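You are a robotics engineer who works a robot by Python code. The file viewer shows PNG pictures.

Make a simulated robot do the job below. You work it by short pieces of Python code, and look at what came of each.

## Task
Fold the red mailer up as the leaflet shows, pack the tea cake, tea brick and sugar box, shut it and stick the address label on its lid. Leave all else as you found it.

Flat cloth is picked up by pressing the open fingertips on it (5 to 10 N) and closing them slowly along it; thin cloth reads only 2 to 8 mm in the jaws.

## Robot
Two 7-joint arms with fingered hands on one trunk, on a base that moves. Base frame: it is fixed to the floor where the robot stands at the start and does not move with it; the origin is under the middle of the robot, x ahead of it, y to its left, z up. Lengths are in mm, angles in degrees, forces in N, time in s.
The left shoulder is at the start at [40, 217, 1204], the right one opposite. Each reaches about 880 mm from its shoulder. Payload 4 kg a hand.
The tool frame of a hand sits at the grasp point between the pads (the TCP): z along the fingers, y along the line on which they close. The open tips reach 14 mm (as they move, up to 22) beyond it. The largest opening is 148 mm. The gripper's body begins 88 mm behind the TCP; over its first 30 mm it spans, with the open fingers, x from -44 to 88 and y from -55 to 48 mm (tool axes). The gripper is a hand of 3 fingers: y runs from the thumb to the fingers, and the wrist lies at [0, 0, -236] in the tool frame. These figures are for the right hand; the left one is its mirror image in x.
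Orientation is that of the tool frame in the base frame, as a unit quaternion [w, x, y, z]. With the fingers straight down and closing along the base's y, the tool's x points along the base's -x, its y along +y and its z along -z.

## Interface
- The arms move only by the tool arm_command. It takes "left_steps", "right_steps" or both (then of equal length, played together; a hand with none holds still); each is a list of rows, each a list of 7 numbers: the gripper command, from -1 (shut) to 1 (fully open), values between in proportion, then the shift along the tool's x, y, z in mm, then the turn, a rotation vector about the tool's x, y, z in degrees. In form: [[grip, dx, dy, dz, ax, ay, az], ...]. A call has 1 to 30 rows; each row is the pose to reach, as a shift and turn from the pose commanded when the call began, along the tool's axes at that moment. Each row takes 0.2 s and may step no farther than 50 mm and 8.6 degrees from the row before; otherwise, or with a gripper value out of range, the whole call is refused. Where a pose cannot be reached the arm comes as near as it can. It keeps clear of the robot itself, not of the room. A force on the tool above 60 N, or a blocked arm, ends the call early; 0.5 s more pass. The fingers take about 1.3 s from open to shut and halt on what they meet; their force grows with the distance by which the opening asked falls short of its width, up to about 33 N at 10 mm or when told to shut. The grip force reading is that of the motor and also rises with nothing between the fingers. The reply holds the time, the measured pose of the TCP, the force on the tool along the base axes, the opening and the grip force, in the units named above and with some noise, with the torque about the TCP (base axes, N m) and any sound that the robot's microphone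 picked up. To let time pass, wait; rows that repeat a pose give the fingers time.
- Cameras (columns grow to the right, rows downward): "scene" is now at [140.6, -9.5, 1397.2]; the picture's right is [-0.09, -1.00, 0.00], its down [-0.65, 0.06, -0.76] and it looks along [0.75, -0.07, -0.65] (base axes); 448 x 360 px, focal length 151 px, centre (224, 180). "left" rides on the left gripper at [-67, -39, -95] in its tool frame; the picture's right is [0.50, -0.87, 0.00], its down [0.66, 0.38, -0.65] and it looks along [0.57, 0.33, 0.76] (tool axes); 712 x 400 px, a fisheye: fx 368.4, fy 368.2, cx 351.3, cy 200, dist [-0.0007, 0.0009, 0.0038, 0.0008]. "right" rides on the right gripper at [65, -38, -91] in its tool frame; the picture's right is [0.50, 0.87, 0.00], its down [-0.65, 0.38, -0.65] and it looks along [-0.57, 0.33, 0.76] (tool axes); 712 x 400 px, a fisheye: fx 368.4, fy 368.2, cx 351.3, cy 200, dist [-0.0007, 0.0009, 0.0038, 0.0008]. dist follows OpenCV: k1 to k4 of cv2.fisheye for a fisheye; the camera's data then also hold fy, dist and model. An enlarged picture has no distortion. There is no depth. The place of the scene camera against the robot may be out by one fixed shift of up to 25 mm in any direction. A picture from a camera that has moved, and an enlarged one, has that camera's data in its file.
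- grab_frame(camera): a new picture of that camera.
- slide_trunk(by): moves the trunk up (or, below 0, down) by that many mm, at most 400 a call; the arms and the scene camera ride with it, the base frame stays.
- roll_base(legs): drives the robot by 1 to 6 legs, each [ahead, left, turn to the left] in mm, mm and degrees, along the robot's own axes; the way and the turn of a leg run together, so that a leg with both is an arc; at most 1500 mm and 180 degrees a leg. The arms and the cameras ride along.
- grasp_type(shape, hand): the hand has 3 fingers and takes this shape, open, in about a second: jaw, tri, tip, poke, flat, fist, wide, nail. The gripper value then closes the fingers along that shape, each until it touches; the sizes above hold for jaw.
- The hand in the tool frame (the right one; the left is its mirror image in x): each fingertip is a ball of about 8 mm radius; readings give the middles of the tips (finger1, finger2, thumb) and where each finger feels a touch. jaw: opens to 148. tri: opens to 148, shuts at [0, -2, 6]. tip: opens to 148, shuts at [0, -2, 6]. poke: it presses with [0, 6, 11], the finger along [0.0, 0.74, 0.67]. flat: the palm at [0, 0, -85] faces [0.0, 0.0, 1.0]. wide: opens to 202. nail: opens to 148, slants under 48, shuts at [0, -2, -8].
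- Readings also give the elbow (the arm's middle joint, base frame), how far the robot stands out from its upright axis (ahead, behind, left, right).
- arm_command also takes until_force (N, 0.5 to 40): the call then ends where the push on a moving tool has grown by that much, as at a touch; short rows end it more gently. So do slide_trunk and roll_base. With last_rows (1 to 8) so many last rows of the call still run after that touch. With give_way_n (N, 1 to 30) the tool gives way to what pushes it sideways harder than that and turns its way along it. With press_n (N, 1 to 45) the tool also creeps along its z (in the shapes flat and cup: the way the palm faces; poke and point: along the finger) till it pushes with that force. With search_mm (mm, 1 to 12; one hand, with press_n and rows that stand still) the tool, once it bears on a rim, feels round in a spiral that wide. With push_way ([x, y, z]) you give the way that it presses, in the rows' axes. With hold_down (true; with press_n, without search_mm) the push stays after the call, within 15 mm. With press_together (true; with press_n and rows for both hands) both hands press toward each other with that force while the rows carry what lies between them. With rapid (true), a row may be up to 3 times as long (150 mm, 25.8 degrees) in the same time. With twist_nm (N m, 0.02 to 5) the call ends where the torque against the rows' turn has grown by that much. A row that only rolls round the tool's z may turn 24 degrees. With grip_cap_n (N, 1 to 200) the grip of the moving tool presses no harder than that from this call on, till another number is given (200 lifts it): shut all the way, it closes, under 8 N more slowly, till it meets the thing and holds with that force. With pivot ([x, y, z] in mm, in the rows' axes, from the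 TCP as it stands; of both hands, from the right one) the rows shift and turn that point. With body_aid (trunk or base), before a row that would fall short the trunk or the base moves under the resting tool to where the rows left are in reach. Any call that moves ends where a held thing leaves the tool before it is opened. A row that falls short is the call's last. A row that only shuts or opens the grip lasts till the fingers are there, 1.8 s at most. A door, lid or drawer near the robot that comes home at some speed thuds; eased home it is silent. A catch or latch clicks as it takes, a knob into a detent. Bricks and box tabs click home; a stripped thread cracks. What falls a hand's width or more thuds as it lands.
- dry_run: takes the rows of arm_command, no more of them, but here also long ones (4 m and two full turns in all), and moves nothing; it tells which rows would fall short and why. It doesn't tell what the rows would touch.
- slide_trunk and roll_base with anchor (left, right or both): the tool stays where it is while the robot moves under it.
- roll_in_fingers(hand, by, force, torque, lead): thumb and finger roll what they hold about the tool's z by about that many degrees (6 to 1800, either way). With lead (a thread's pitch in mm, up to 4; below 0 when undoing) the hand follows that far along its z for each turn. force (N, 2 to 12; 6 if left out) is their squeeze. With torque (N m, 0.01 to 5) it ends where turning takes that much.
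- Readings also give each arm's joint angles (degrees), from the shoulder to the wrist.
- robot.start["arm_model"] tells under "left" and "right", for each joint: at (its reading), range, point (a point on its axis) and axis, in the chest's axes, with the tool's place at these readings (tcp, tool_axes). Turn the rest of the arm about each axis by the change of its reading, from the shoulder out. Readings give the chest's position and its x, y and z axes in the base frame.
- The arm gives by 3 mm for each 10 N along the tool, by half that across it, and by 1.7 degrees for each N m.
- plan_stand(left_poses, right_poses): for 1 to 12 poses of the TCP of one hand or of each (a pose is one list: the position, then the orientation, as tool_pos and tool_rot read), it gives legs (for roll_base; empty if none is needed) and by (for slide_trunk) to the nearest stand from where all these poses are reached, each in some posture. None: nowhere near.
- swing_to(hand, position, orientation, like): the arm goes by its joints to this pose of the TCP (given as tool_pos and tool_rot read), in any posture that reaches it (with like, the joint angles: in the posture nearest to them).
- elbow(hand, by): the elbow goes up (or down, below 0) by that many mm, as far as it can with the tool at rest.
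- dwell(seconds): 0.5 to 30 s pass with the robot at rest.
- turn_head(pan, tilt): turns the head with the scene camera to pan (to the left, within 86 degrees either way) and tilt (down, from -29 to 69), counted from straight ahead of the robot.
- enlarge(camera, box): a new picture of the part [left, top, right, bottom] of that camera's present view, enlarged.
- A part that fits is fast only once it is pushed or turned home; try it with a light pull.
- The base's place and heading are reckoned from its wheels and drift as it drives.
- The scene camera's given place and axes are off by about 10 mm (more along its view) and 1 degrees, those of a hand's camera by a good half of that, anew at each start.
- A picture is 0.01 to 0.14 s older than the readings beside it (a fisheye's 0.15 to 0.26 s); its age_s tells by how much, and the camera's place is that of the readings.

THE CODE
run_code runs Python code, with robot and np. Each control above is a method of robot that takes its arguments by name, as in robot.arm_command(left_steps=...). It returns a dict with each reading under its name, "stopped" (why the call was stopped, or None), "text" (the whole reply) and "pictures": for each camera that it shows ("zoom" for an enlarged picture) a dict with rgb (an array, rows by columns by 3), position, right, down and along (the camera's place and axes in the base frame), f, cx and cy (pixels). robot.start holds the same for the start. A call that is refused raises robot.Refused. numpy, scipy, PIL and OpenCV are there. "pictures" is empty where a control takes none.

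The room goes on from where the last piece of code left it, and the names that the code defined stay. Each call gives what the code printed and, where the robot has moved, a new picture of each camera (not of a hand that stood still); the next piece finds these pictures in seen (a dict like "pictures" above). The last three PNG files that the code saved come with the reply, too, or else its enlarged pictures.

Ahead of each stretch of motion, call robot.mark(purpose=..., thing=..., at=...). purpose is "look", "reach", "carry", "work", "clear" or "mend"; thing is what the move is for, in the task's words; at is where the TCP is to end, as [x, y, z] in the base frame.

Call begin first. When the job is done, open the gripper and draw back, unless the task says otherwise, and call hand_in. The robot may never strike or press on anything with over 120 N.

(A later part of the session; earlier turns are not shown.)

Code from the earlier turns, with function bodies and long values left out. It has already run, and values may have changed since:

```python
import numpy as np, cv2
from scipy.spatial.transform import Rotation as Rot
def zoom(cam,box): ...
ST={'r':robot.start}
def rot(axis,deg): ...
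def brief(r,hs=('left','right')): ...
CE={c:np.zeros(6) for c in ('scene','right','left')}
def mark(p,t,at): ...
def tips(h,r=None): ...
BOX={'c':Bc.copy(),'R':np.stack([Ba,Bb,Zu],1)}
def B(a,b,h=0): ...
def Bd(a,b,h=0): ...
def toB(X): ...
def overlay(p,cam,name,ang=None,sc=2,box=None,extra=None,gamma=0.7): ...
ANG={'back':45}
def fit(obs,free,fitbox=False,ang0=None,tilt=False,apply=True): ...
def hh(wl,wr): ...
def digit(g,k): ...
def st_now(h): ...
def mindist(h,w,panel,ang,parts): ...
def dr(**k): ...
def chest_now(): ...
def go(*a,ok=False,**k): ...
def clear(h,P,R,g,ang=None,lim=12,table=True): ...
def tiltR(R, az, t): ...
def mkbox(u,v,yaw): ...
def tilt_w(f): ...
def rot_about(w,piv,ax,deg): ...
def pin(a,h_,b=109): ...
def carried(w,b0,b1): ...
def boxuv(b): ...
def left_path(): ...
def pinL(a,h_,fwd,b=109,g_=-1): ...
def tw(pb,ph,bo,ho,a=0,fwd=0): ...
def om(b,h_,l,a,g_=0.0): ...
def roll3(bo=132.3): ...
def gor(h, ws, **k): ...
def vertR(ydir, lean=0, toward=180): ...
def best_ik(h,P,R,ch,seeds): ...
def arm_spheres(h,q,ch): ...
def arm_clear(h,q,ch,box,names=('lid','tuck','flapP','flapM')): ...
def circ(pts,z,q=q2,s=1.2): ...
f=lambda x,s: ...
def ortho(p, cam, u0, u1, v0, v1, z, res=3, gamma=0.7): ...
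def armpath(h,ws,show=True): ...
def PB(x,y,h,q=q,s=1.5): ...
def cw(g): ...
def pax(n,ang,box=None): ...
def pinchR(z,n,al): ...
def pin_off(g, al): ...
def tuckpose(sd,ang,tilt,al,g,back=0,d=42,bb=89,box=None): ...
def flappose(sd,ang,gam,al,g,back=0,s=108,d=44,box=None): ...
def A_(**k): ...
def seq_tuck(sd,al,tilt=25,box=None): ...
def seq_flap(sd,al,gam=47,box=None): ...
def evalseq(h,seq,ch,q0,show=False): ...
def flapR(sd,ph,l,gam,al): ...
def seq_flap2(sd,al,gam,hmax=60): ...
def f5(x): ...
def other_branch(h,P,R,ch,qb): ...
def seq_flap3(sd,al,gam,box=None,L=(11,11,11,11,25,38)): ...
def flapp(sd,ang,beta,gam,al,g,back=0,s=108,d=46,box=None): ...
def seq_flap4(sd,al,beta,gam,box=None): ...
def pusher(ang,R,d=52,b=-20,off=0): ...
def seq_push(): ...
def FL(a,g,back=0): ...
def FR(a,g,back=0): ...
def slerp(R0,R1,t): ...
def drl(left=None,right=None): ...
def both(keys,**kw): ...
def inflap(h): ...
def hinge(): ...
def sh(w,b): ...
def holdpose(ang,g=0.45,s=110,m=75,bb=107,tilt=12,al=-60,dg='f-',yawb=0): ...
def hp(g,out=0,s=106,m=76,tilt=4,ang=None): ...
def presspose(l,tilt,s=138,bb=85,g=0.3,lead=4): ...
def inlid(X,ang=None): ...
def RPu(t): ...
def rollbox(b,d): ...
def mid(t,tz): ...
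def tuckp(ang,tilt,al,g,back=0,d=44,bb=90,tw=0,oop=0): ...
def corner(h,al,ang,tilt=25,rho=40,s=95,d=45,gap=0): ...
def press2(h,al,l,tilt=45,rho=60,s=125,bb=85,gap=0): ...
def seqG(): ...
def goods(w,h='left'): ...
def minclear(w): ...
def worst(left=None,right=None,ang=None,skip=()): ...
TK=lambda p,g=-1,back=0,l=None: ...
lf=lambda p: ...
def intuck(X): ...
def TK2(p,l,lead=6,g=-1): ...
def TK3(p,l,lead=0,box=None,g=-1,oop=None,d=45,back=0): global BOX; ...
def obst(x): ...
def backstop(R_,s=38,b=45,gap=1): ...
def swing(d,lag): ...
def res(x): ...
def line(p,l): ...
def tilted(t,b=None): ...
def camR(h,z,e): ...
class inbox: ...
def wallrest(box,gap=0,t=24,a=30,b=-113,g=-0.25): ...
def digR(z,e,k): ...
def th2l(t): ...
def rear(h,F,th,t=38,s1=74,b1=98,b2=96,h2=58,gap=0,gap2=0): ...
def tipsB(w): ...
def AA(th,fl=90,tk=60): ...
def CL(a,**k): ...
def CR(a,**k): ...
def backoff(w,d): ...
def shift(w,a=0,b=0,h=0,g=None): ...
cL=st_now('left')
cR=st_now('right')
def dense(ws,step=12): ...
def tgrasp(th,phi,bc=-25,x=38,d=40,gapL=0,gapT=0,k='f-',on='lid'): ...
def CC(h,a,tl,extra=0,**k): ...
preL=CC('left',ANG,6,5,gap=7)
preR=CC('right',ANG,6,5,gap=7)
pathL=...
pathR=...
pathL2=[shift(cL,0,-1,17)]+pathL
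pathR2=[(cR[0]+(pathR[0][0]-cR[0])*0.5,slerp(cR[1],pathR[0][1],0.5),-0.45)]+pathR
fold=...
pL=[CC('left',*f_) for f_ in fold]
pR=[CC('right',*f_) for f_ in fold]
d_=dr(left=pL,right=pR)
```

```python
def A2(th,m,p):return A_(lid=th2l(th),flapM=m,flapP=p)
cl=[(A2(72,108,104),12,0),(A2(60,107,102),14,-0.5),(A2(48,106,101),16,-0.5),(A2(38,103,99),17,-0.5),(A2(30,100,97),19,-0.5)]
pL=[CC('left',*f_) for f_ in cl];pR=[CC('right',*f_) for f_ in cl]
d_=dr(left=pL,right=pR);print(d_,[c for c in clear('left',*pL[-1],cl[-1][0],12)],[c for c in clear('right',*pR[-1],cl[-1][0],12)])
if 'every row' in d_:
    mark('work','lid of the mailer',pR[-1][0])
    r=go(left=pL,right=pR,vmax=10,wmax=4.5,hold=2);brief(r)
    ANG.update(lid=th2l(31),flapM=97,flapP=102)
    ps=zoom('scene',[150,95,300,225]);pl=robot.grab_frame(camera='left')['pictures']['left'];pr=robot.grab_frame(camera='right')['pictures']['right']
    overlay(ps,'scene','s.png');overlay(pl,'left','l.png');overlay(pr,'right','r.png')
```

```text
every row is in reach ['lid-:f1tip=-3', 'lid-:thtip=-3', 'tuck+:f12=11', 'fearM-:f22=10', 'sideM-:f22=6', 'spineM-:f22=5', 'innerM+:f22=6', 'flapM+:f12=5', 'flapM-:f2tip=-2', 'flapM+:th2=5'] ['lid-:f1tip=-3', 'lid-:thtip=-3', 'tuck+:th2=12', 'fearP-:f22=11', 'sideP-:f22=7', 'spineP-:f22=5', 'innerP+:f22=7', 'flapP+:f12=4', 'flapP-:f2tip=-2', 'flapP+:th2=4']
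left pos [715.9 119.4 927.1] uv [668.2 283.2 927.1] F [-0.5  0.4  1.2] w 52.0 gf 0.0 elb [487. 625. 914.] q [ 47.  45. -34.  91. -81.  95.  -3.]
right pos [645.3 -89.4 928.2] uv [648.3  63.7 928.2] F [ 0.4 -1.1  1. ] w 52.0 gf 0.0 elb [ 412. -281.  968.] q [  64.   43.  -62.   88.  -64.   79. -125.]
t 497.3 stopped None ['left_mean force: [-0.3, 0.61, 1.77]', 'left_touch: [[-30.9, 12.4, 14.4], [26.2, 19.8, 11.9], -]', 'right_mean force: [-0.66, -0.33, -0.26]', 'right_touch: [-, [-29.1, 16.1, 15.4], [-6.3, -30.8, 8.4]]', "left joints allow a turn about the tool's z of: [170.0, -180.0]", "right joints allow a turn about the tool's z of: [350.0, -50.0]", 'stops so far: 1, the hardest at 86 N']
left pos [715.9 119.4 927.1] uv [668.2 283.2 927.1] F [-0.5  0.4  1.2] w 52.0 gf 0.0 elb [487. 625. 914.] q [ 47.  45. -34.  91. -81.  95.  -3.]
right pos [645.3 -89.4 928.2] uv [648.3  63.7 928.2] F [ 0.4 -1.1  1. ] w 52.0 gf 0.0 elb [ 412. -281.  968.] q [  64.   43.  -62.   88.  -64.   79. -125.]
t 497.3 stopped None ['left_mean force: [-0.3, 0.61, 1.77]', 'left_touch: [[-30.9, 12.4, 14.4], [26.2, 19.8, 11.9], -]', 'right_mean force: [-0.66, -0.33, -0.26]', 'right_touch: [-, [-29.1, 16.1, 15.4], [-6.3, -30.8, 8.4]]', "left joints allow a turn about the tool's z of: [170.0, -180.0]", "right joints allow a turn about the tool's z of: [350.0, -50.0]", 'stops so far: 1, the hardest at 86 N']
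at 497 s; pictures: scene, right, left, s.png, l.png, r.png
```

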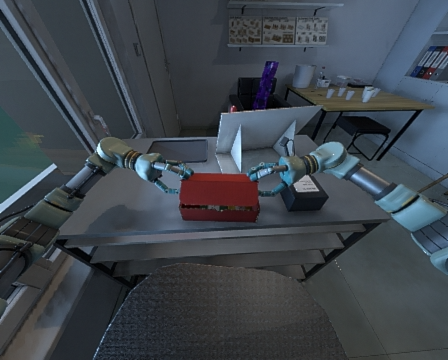

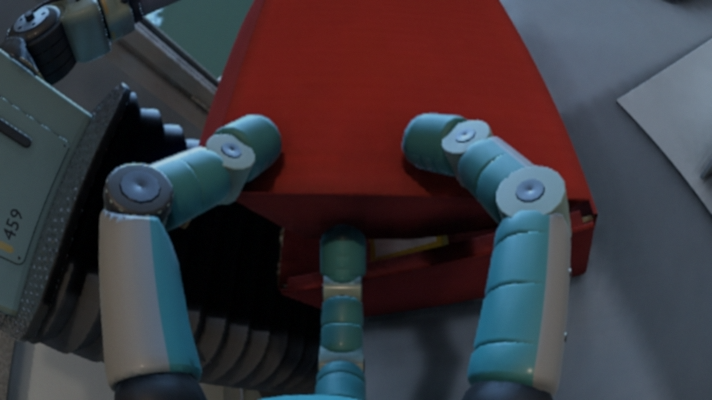

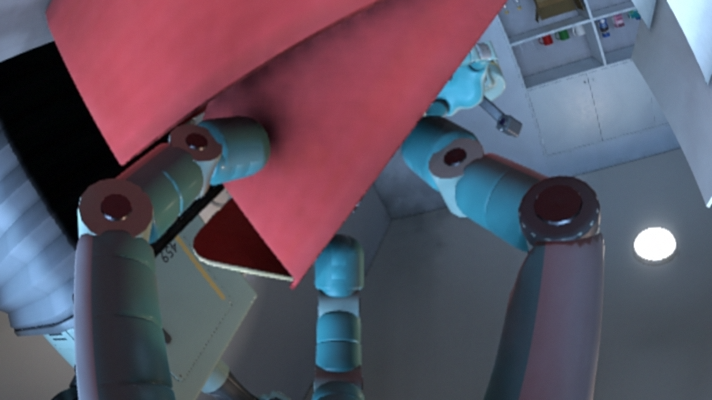

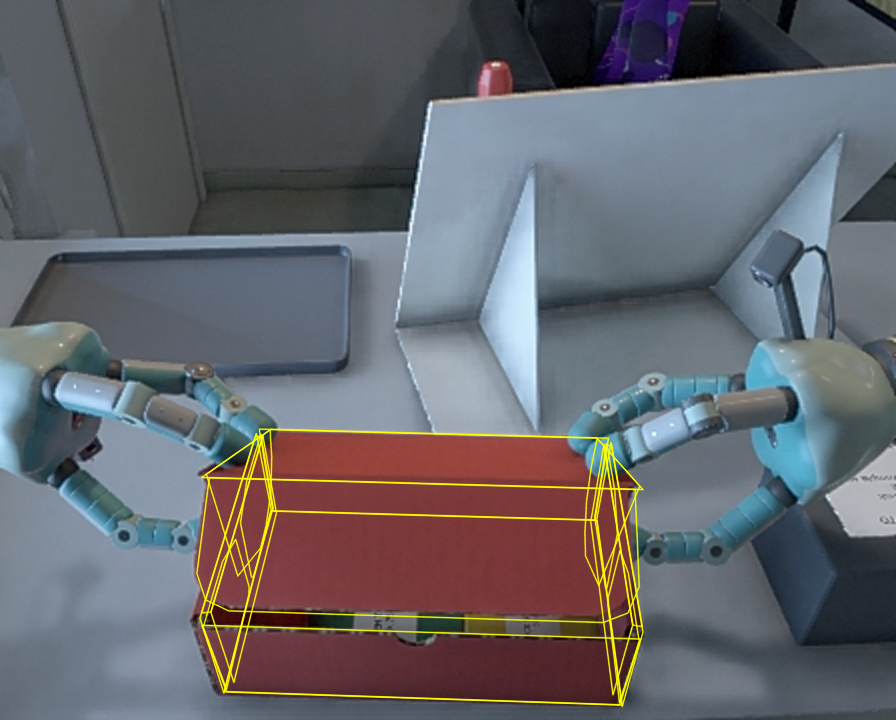

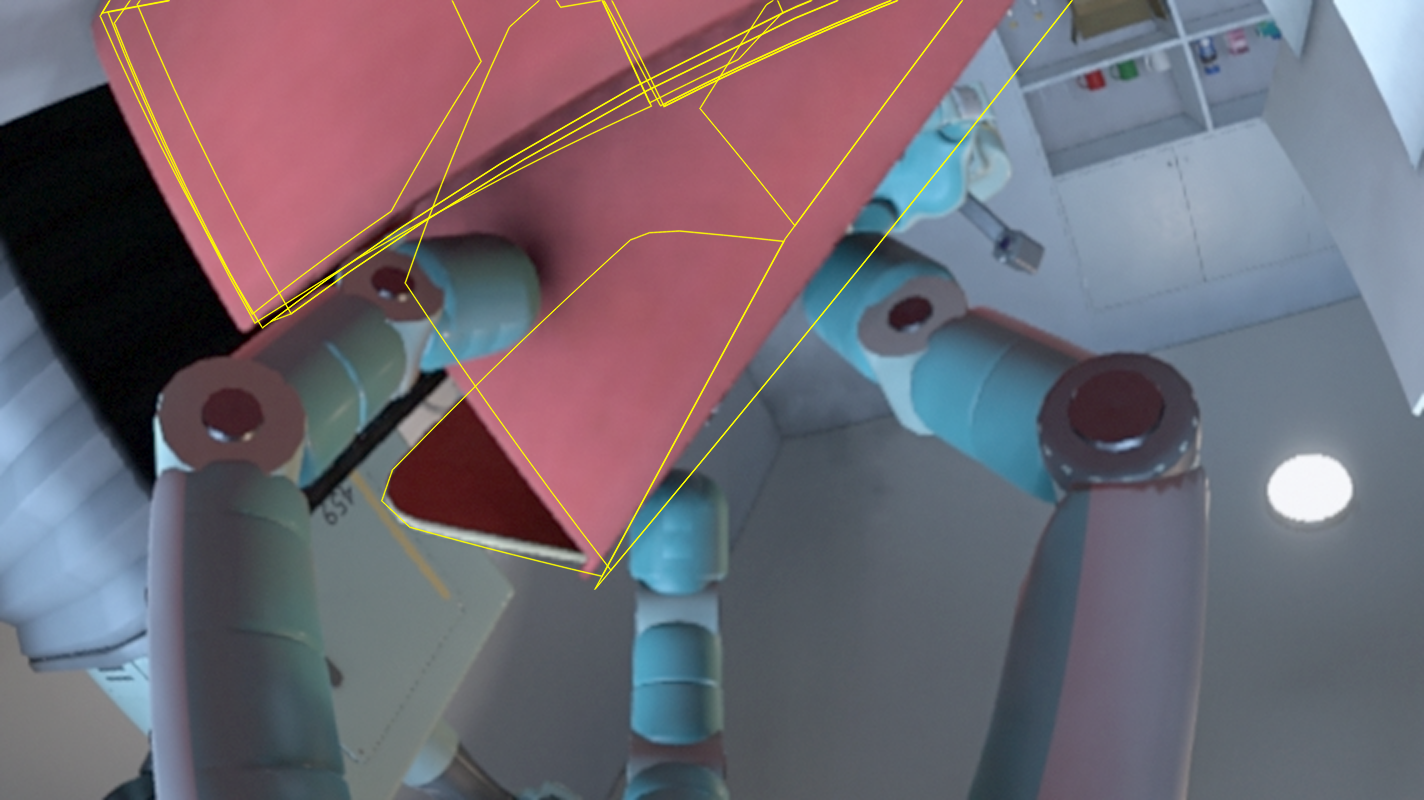

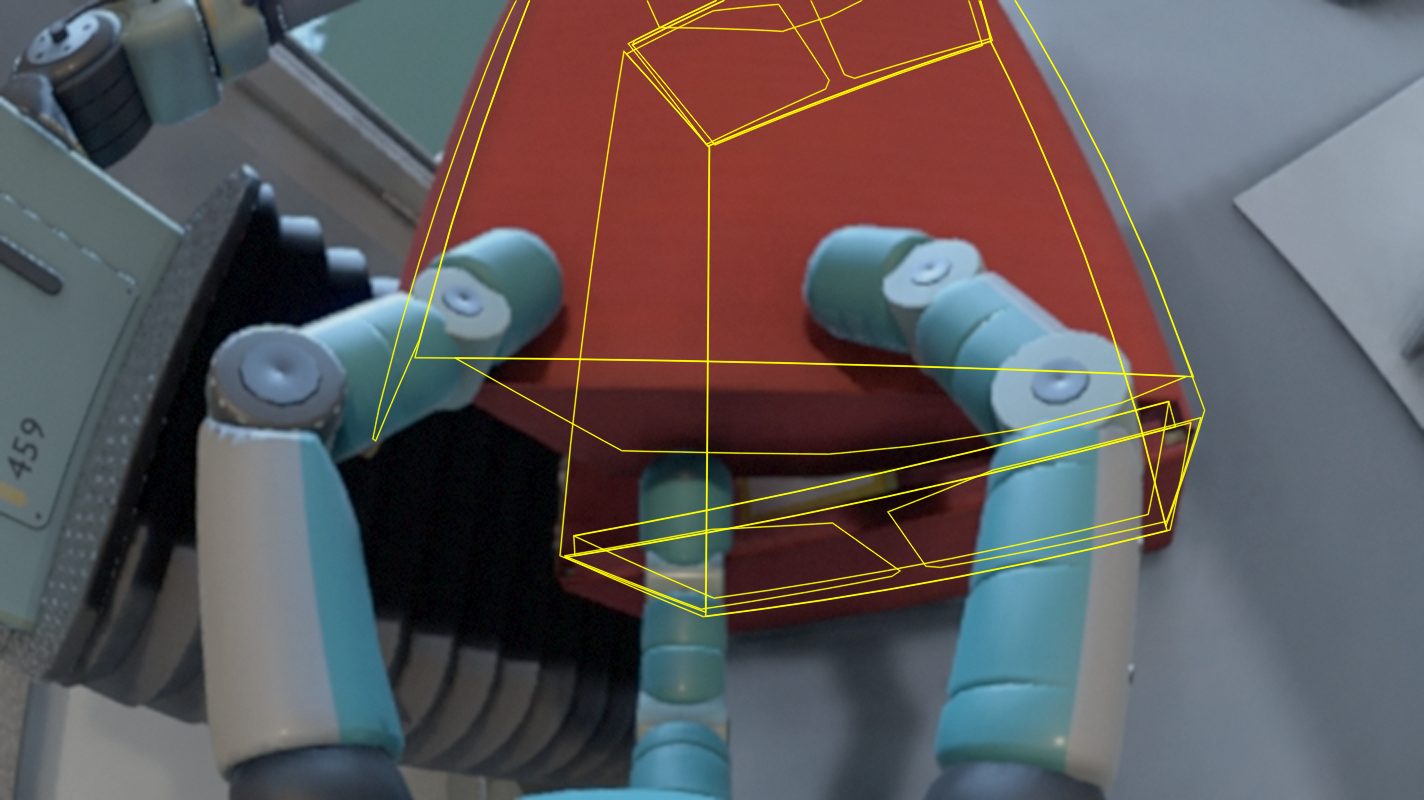

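```python
BOX.update(mkbox(669,176.3,-5.5))
obs=[(ps,'scene',2,[('lid',-310,-113,203,473),('lid',-310,113,636,484),('tuck',-378,-91,226,605),('tuck',-378,91,603,614),('lid',-155,-113,260,431)]),(pl,'left',2,[('lid',-310,-113,588,574),('tuck',-373,-103,386,490)])]
fit(obs,['lid','tuck']);print('theta',180-ANG['back']-ANG['lid'])
ANG.update(flapM=90,flapP=90)
cL=st_now('left');cR=st_now('right')
def unload(h,w,by):
    X=np.mean([w[0]+w[1]@digit(w[2],k) for k in ('th','f+')],0);ax=-pax('lid',AA(30))[:,0];best=None
    for sg in (1,-1):
        Q=rot(ax,sg*by);n=(X+Q@(w[0]-X),Q@w[1],w[2])
        if best is None or n[1][2,2]<best[1][2,2]:best=n
    return best
uL=shift(unload('left',cL,17),0,-1,-1);uR=unload('right',cR,15)
print(tipsB(cL),tipsB(uL),clear('left',*uL,ANG,8));print(tipsB(cR),tipsB(uR),clear('right',*uR,ANG,8))
BC=-8
TG=lambda t,p,**k:tgrasp(t,p,BC,k='f+',**k)
g0=TG(31,ANG['tuck'],gapT=4);print(tipsB(g0),g0[2])
pR=[uR,(uR[0]+Bd(-4,8,30),slerp(uR[1],g0[1],0.15),-0.15),(B(35,85,195),slerp(uR[1],g0[1],0.55),0.0),(g0[0]+Bd(-3,15,38),slerp(uR[1],g0[1],0.95),g0[2]),shift(g0,0,0,12),g0]
pL=[uL]*len(pR)
print(dr(left=pL,right=pR));worst(left=pL,right=pR,skip=('l:lid','l:flapM','l:spineM','l:sideM','l:innerM','l:tuck','l:fearM'))
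print(hh(uL,g0),[clear('right',*w,ANG,10) for w in pR[1:]])
def backstop(yaw,tl,b=-40,h=56,gap=1,roll=0):
    z=Bd(np.sin(np.radians(yaw)),np.cos(np.radians(yaw))*np.cos(np.radians(tl)),-np.cos(np.radians(yaw))*np.sin(np.radians(tl)))
    R=digR(z,-Bd(1,0,0),'th')@rot([0,0,1],roll+1e-9);lo,hi=-170,-84
    for _ in range(14):
        m=(lo+hi)/2;w=(B(m,b,h),R,-1)
        if min(mindist('left',w,n,ANG,('f','th','palm','cam')) for n in ('back','lid','sideM'))<gap:hi=m
        else:lo=m
    return w
qL=ST['r']['left_joint angles'];ch=chest_now()
for yaw,tl in ((18,30),(18,45),(12,45),(10,55),(18,55)):
    w=backstop(yaw,tl);e=evalseq('left',dense([uL,w]),ch,qL)
    print(yaw,tl,toB(w[0]).round(),'rot',round(np.degrees(Rot.from_matrix(uL[1].T@w[1]).magnitude())),clear('left',*w,ANG,8),e[:5],e[5][-1].round(),hh(w,TG(30,110)))
```

```text
{'lid': 60.8, 'tuck': 67.0} box [] res [-3.9 -0.6  1.8 -0.   0.4  1.3 -3.1  2.5  4.7 -0.1  2.5  7.1 -1.7  1.2]
theta 32.56086127276056
{'th': [-23.0, -96.0, 120.0], 'f+': [28.0, -96.0, 150.0], 'f-': [26.0, -112.0, 93.0]} {'th': [-23.0, -97.0, 119.0], 'f+': [28.0, -97.0, 149.0], 'f-': [23.0, -127.0, 98.0]} ['lid-:f1tip=-9', 'lid-:thtip=-6', 'flapM+:f12=4', 'flapM-:f2tip=3', 'flapM+:th2=6']
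{'th': [28.0, 102.0, 150.0], 'f+': [-23.0, 102.0, 121.0], 'f-': [26.0, 119.0, 93.0]} {'th': [28.0, 102.0, 150.0], 'f+': [-23.0, 102.0, 121.0], 'f-': [23.0, 131.0, 99.0]} ['lid-:f1tip=-5', 'lid-:thtip=-8', 'flapP+:f12=3', 'flapP-:f2tip=7', 'flapP+:th2=1']
{'th': [90.0, -52.0, 143.0], 'f+': [13.0, -8.0, 144.0], 'f-': [90.0, 37.0, 143.0]} 0.17391327784838517
every row is in reach
18 steps; nearest: [(-8.0, 0, 'lid-:thtip=-8'), (-1.0, 17, 'tuck-:f2tip=-1'), (-1.0, 0, 'flapP-:f2tip=-1'), (8.0, 0, 'spineP-:f2tip=8'), (9.0, 0, 'sideP-:f22=9')]
(50, 'f11', 'cam') [[], ['lid-:f2tip=6', 'tuck-:f2tip=8'], [], ['lid-:f1tip=5', 'tuck-:f2tip=9', 'tuck-:thtip=9'], ['lid-:f1tip=-5', 'tuck-:f2tip=-1', 'tuck-:thtip=-1']]
18 30 [-101.  -40.   56.] rot 5 ['back-:f12=0', 'back-:f21=2', 'lid-:f12=1'] (np.float64(0.0), 32, 571, 969, 118) [ 73.  19. -61.  34. -97. 118. -34.] (109, 'f11', 'f12')
18 45 [-101.  -40.   56.] rot 15 ['back-:f12=0', 'back-:f21=1', 'lid-:f12=1', 'lid-:f20=6'] (np.float64(0.0), 38, 570, 981, 117) [  77.   19.  -66.   40. -104.  117.  -22.] (102, 'f11', 'f1tip')
12 45 [-105.  -40.   56.] rot 16 ['back-:f12=3', 'back-:f21=0', 'lid-:f12=3', 'lid-:f20=5'] (np.float64(0.0), 46, 584, 975, 109) [  74.   23.  -61.   52. -105.  108.  -11.] (102, 'f11', 'f1tip')
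10 55 [-107.  -40.   56.] rot 25 ['back-:f12=4', 'back-:f21=0', 'lid-:f12=5', 'lid-:f21=2'] (np.float64(0.0), 46, 584, 981, 109) [  77.   23.  -65.   56. -111.  108.   -4.] (100, 'f11', 'f1tip')
18 55 [-101.  -40.   56.] rot 25 ['back-:f12=0', 'back-:f21=0', 'lid-:f12=1', 'lid-:f21=2'] (np.float64(0.0), 39, 568, 989, 118) [  81.   17.  -71.   41. -109.  118.  -18.] (100, 'f11', 'f1tip')
at 497 s; pictures: scene
```

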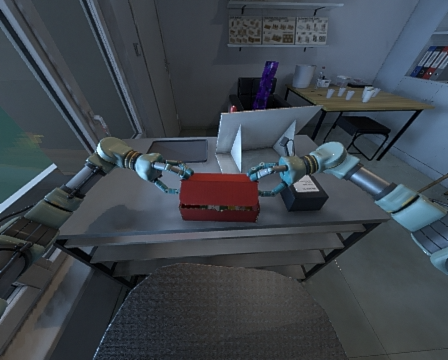

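```python
ANG.update(lid=th2l(30),tuck=60)
print([inlid(t) for t in tips('left')],[inlid(t) for t in tips('right')])
z1=zoom('scene',[170,165,225,225]);z2=zoom('scene',[220,165,275,225])
overlay(z1,'scene','z1.png',sc=2);overlay(z2,'scene','z2.png',sc=2)
```

```text
[array([ 104.5, -112.1,   40.6]), array([134.6, -96.2,  -8.7]), array([ 75. , -95.8,  -7.5])] [array([ 74. , 103.2, -10. ]), array([103.7, 120.7,  38.6]), array([133.9, 103.2,  -9.8])]
at 497 s; pictures: z1.png, z2.png
```

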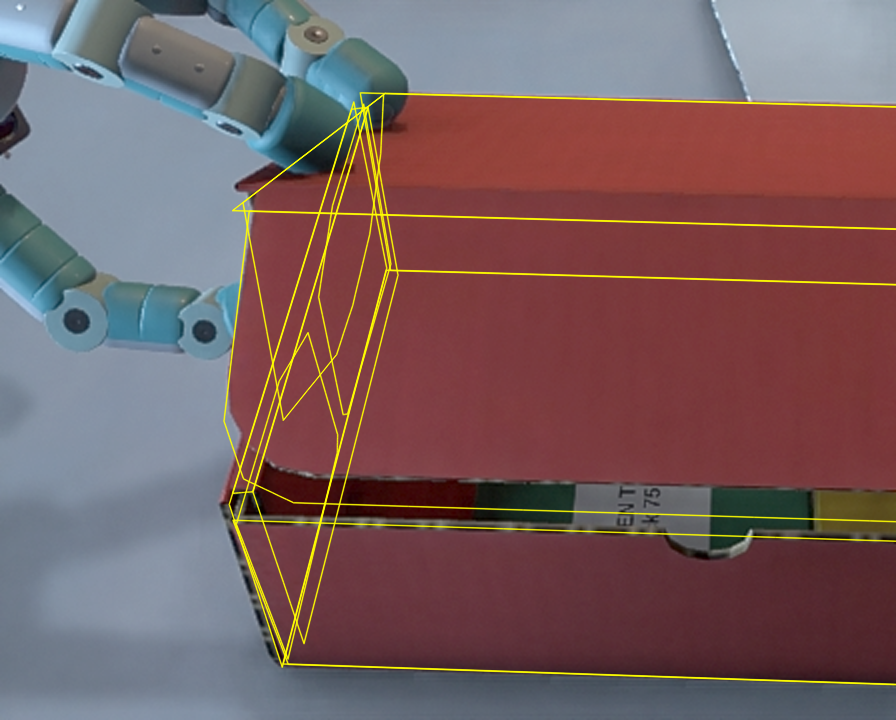

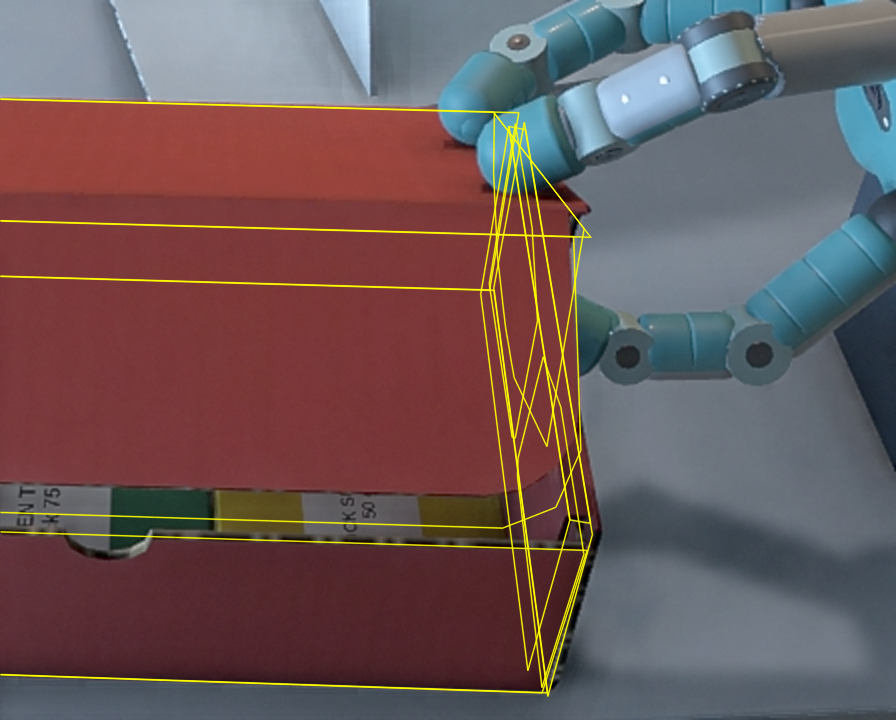

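```python
overlay(z1,'scene','z1.png',sc=2,extra=tips('left'));overlay(z2,'scene','z2.png',sc=2,extra=tips('right'));overlay(pr,'right','r.png',sc=2,extra=tips('right'));print(CE)
```

```text
{'scene': array([ 4.6, 10.1, 14.7, -0.9, -0.2, -0.6]), 'right': array([  4.8,   1.6, -16.9,   0. ,  -0.2,  -0.6]), 'left': array([ 1.5, -4.6, -1.2, -0.7,  1.1, -0.2])}
at 497 s; pictures: z1.png, z2.png, r.png
```

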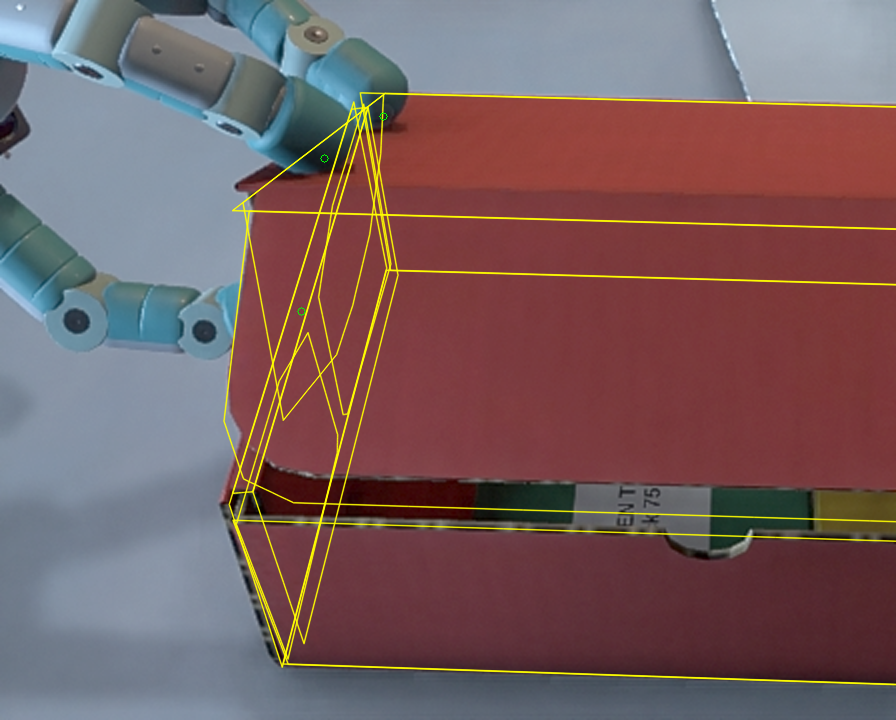

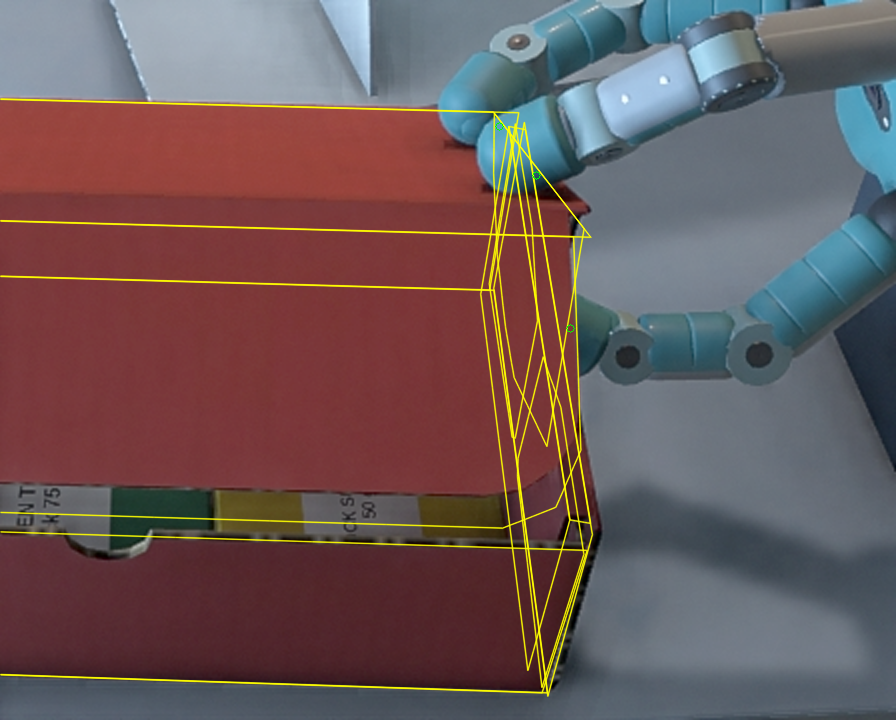

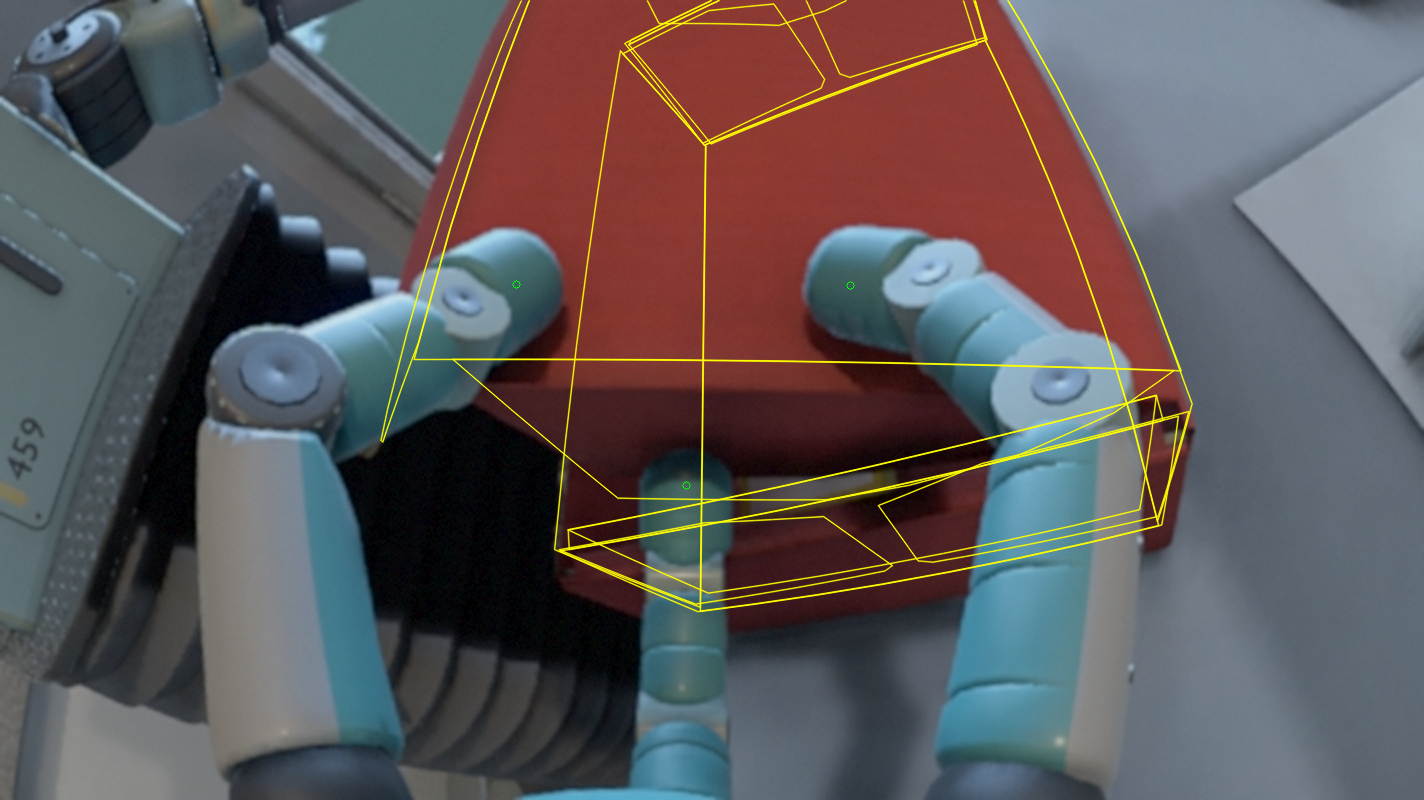

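```python
BOX.update(mkbox(669,172.5,-5.5));ANG.update(lid=th2l(30),tuck=60,flapM=89,flapP=89)
uL=shift(unload('left',cL,14),0,1,-0.5);uR=unload('right',cR,16)
print(tipsB(uL),tipsB(uR))
BC=-5
g0=TG(30,60,gapT=4)
pR=[uR,(uR[0]+Bd(-4,16,32),slerp(uR[1],g0[1],0.15),-0.15),(B(35,90,198),slerp(uR[1],g0[1],0.55),0.0),(g0[0]+Bd(-3,18,40),slerp(uR[1],g0[1],0.95),g0[2]),shift(g0,0,0,12),g0]
pL=[uL]*len(pR)
d_=dr(left=pL,right=pR);print(d_,[clear('right',*w,ANG,12) for w in pR[1:]],hh(uL,g0))
if 'every row' in d_:
    mark('reach','tuck flap of the mailer',g0[0])
    r=go(left=pL[:1],right=pR[:1],vmax=8,wmax=6,ok=True)
    if r['stopped']:print(r['stopped'])
    else:
        r=go(right=pR[1:],vmax=26,wmax=7.5,hold=2);brief(r)
    ps=zoom('scene',[150,95,300,225]);pl=robot.grab_frame(camera='left')['pictures']['left'];pr=robot.grab_frame(camera='right')['pictures']['right']
    overlay(ps,'scene','s.png');overlay(pl,'left','l.png');overlay(pr,'right','r.png')
```

```text
{'th': [-23.0, -98.0, 120.0], 'f+': [28.0, -98.0, 150.0], 'f-': [24.0, -126.0, 98.0]} {'th': [28.0, 98.0, 150.0], 'f+': [-23.0, 98.0, 121.0], 'f-': [24.0, 128.0, 99.0]}
every row is in reach [[], [], [], ['lid-:f1tip=9'], ['lid-:f1tip=-2', 'tuck-:f2tip=2', 'tuck-:thtip=2']] (55, 'f11', 'cam')
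left pos [718.4 120.5 929.9] uv [670.4 284.9 929.9] F [ 0.7 -0.7  1.8] w 51.8 gf 0.1 elb [522. 616. 958.] q [ 59.  44. -44.  87. -89. 106.  -5.]
right pos [646.8 -93.8 932.1] uv [650.8  59.8 932.1] F [ 0.3  0.7 -0.5] w 52.0 gf 0.1 elb [ 448. -260. 1021.] q [  76.   39.  -71.   82.  -73.   93. -126.]
t 498.6 stopped None ['left_touch: [-, [27.0, 19.9, 15.0], -]', "left joints allow a turn about the tool's z of: [160.0, -180.0]", "right joints allow a turn about the tool's z of: [330.0, -40.0]", 'stops so far: 1, the hardest at 86 N']
right pos [630.1  37.6 955.9] uv [603.9 183.7 955.9] F [-0.7 -0.1 -0.7] w 88.0 gf 0.0 elb [ 526.  -86. 1194.] q [ 108.    8.  -93.   96. -104.  106.  -70.]
t 502.8 stopped None ['left_mean force: [0.71, -0.11, 0.38]', 'left_touch: [-, [27.5, 21.0, 16.1], -]', 'right_mean force: [-0.13, 0.13, 0.1]', "right joints allow a turn about the tool's z of: [270.0, -100.0]", 'stops so far: 1, the hardest at 86 N']
left pos [720.9 123.4 929.7] uv [672.2 288.3 929.7] F [ 1.3 -0.4  0.4] w 51.6 gf 0.0 elb [521. 617. 960.] q [ 59.  44. -44.  87. -89. 106.  -5.]
right pos [630.1  37.6 955.9] uv [603.9 183.7 955.9] F [-0.7 -0.1 -0.7] w 88.0 gf 0.0 elb [ 526.  -86. 1194.] q [ 108.    8.  -93.   96. -104.  106.  -70.]
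t 502.8 stopped None ['left_mean force: [0.71, -0.11, 0.38]', 'left_touch: [-, [27.5, 21.0, 16.1], -]', 'right_mean force: [-0.13, 0.13, 0.1]', "right joints allow a turn about the tool's z of: [270.0, -100.0]", 'stops so far: 1, the hardest at 86 N']
at 503 s; pictures: scene, right, left, s.png, l.png, r.png
```

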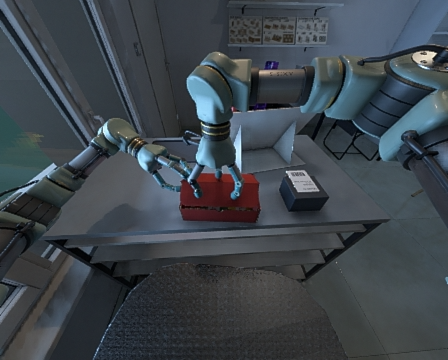

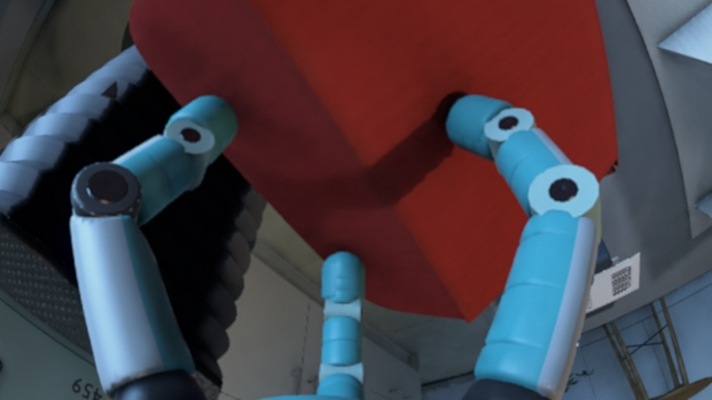

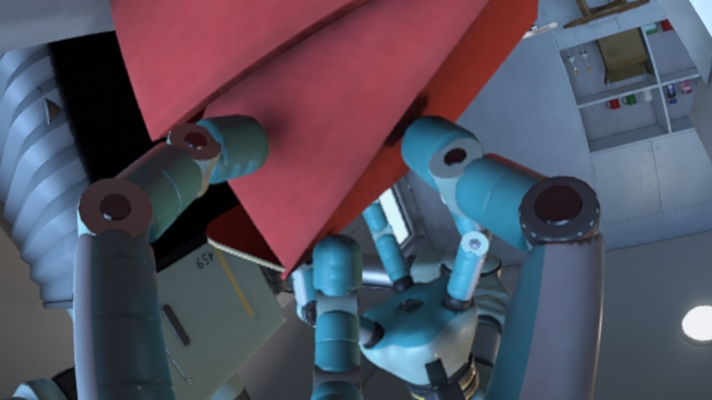

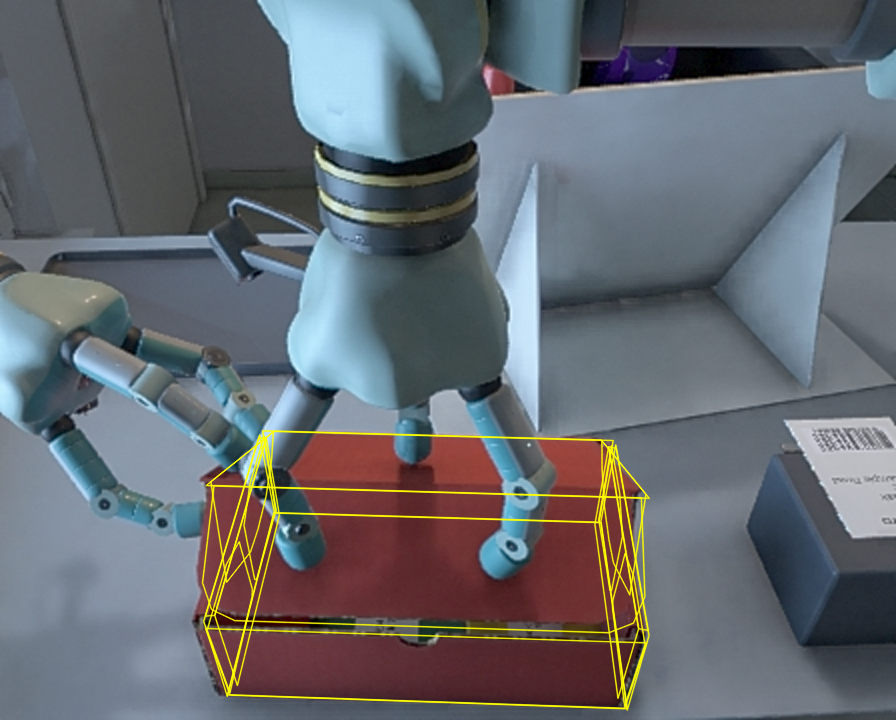

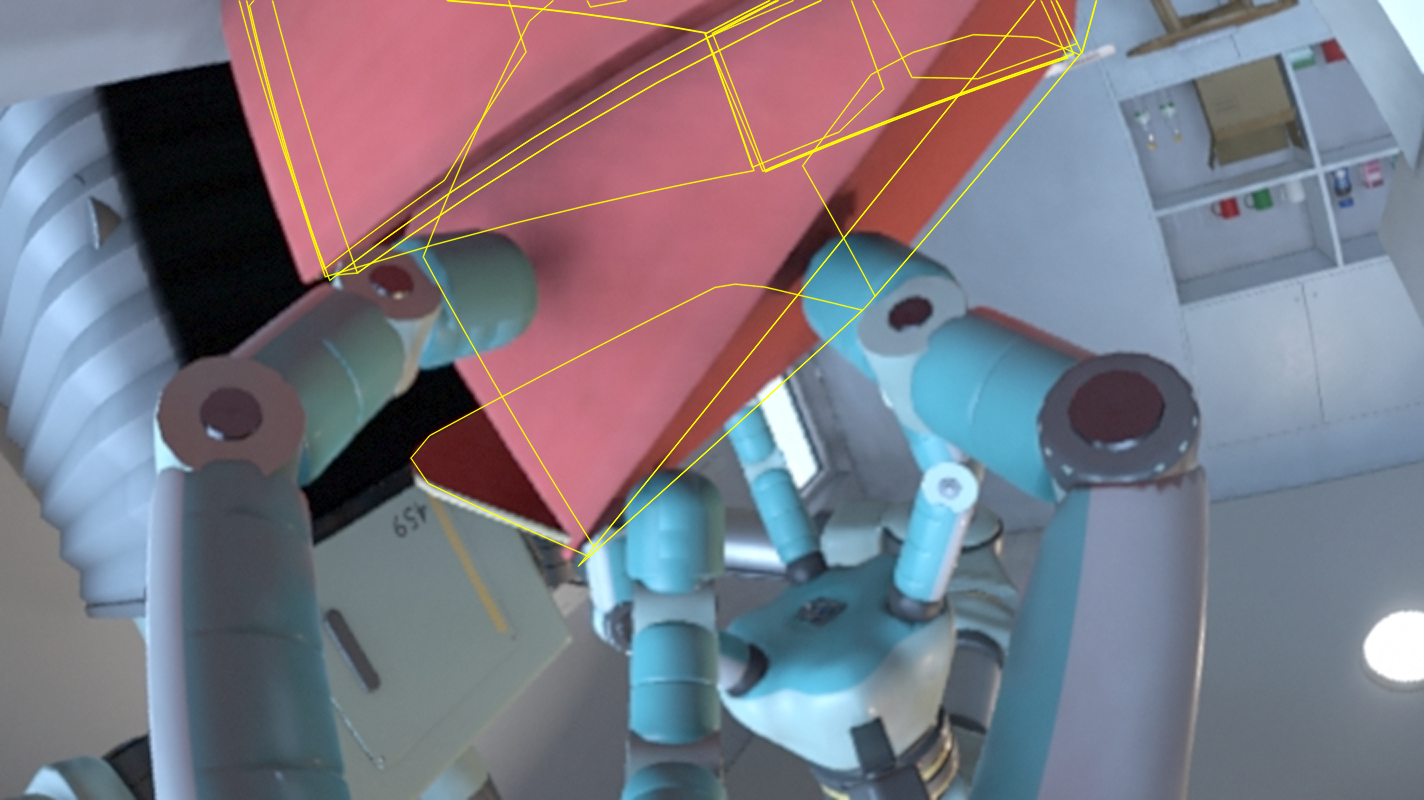

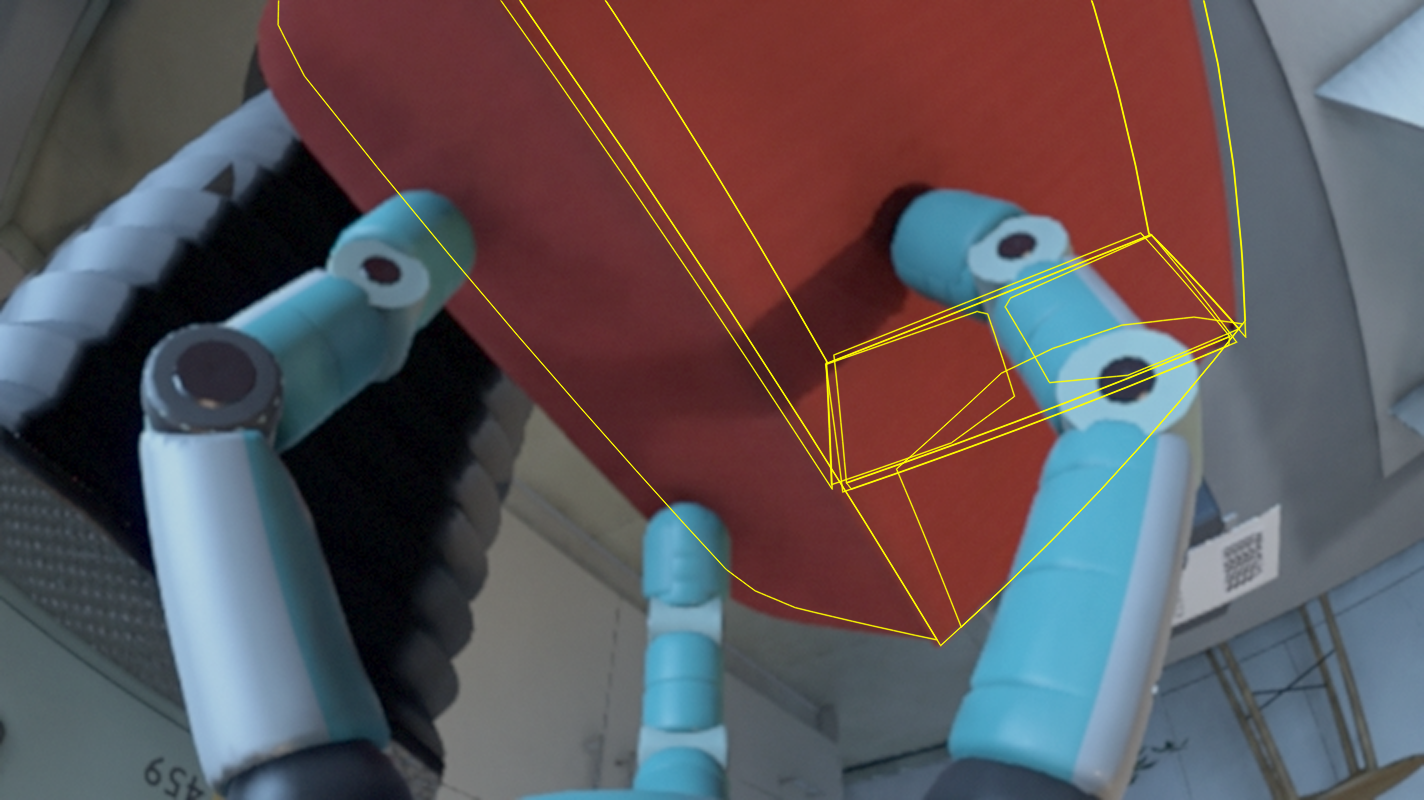

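```python
BOX.update(mkbox(665.7,173,-5.5));ANG.update(lid=th2l(29.5),tuck=57.5)
cL=st_now('left');cR=st_now('right')
for yaw,tl,h_ in ((22,32,52),(20,36,50),(24,36,54)):
    w=backstop(yaw,tl,b=-35,h=h_,gap=0.5);e=evalseq('left',dense([cL,w]),ch,qL)
    print(yaw,tl,toB(w[0]).round(),clear('left',*w,ANG,10),e[:5],e[5][-1].round())
bs=backstop(22,32,b=-35,h=52,gap=0.5)
pL=[shift(cL,-8,-10,20),(B(-60,-120,140),slerp(cL[1],bs[1],0.4),-0.7),(B(-118,-85,95),slerp(cL[1],bs[1],0.9),-1),shift(bs,-10,-4,3),bs]
g1=TG(29.5,57.5,gapT=2.5)
pR=[g1]*len(pL)
print(dr(left=pL,right=pR));worst(left=pL,right=pR,skip=('r:lid','r:tuck'));print([clear('left',*w,ANG,14) for w in pL])
print(drl(right=[g1,TG(30,85),TG(30,115),TG(20,112)]))
```

```text
22 32 [-100.  -35.   52.] ['back-:f12=-0', 'back-:f22=2', 'lid-:f12=1'] (np.float64(0.1), 20, 569, 965, 126) [  76.   13.  -66.   22. -100.  126.  -44.]
20 36 [-100.  -35.   50.] ['back-:f12=-0', 'back-:f22=2', 'lid-:f11=1'] (np.float64(0.0), 32, 581, 964, 119) [  75.   17.  -64.   34. -100.  119.  -32.]
24 36 [-99. -35.  54.] ['back-:f12=-0', 'back-:f22=2', 'back-:thtip=10', 'lid-:f12=1'] (np.float64(1.0), 11, 567, 970, 133) [  80.    9.  -71.   13. -104.  133.  -51.]
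left hand would fall short: row 5, 6, 7 (row 5: the arm is stretched; short by 9.0 mm and 1.0 degrees; another posture of the arm reaches the last pose; with body_aid the robot looks for a place from 
15 steps; nearest: [(-0.0, 14, 'back-:f12=-0'), (1.0, 14, 'lid-:f12=1'), (7.0, 0, 'flapM-:f2tip=7'), (16.0, 7, 'sideM-:f22=16'), (16.0, 7, 'spineM-:f22=16')]
[['flapM-:f2tip=13'], [], [], ['back-:f12=10', 'back-:f22=12', 'lid-:f12=10'], ['back-:f12=-0', 'back-:f22=2', 'back-:thtip=11', 'lid-:f12=1']]
every row is in reach
at 503 s; pictures: scene
```

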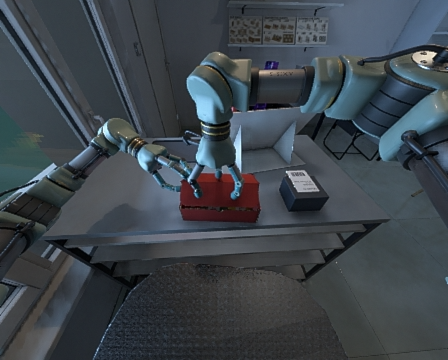

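```python
for ro in (-8,0,8):
    w=backstop(17,36,b=-32,h=48,gap=0.5,roll=ro);print(ro,toB(w[0]).round(),clear('left',*w,ANG,10))
cands=[backstop(17,36,b=-32,h=48,gap=0.5,roll=ro) for ro in (-8,8)]
bs=min(cands,key=lambda w:mindist('left',w,'back',ANG,('f2',)))
mid=backstop(6,36,b=-32,h=48)
pL=[shift(cL,-8,-10,20),(B(-60,-115,140),slerp(cL[1],mid[1],0.6),-0.7),(B(-120,-75,95),mid[1],-1),(bs[0]+Bd(-12,-4,4),slerp(mid[1],bs[1],0.7),-1),bs]
pR=[g1]*len(pL)
d_=dr(left=pL,right=pR);print(d_);m=worst(left=pL[:4],right=pR[:4],skip=('r:lid','r:tuck'))
if 'every row' in d_ and m>=3:
    mark('reach','back wall of the mailer, to steady it',bs[0])
    r=go(left=pL,right=pR,vmax=24,wmax=7,hold=2,ok=True);brief(r)
    ps=zoom('scene',[150,95,300,225]);pl=robot.grab_frame(camera='left')['pictures']['left'];pr=robot.grab_frame(camera='right')['pictures']['right']
    overlay(ps,'scene','s.png');overlay(pl,'left','l.png');overlay(pr,'right','r.png')
```

```text
-8 [-104.  -32.   48.] ['back-:f11=6', 'back-:f21=-0', 'lid-:f11=7']
0 [-101.  -32.   48.] ['back-:f11=-0', 'back-:f21=1', 'lid-:f11=1']
8 [-104.  -32.   48.] ['back-:f11=-0', 'back-:f22=7', 'lid-:f11=0']
every row is in reach
13 steps; nearest: [(7.0, 0, 'flapM-:f2tip=7'), (8.0, 3, 'lid-:f2tip=8'), (10.0, 10, 'back-:f21=10'), (13.0, 10, 'bearM+:f21=13'), (15.0, 8, 'sideM-:f21=15')]
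left pos [797.7   9.2 851.7] uv [773.5 195.2 851.7] F [ 0.4 -0.1  0.1] w 0.0 gf 20.1 elb [590. 469. 989.] q [ 72.  20. -61.  44. -99. 112. -15.]
right pos [626.   38.5 954.2] uv [599.7 183.6 954.2] F [-0.4  0.3  2.4] w 87.7 gf 0.1 elb [ 526.  -86. 1194.] q [ 108.    8.  -93.   97. -104.  106.  -69.]
t 505.8 stopped None ['left_mean force: [0.51, -0.08, -0.17]', 'left_touch: [[-35.1, 29.3, -35.7], -, -]', 'right_mean force: [0.32, -0.11, 0.52]', 'right_touch: [[42.5, 23.9, 12.4], [-45.6, 31.0, 14.5], -]', "left joints allow a turn about the tool's z of: [150.0, -190.0]", "right joints allow a turn about the tool's z of: [270.0, -100.0]", 'stops so far: 1, the hardest at 86 N']
left pos [797.7   9.2 851.7] uv [773.5 195.2 851.7] F [ 0.4 -0.1  0.1] w 0.0 gf 20.1 elb [590. 469. 989.] q [ 72.  20. -61.  44. -99. 112. -15.]
right pos [626.   38.5 954.2] uv [599.7 183.6 954.2] F [-0.4  0.3  2.4] w 87.7 gf 0.1 elb [ 526.  -86. 1194.] q [ 108.    8.  -93.   97. -104.  106.  -69.]
t 505.8 stopped None ['left_mean force: [0.51, -0.08, -0.17]', 'left_touch: [[-35.1, 29.3, -35.7], -, -]', 'right_mean force: [0.32, -0.11, 0.52]', 'right_touch: [[42.5, 23.9, 12.4], [-45.6, 31.0, 14.5], -]', "left joints allow a turn about the tool's z of: [150.0, -190.0]", "right joints allow a turn about the tool's z of: [270.0, -100.0]", 'stops so far: 1, the hardest at 86 N']
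at 506 s; pictures: scene, right, left, s.png, l.png, r.png
```

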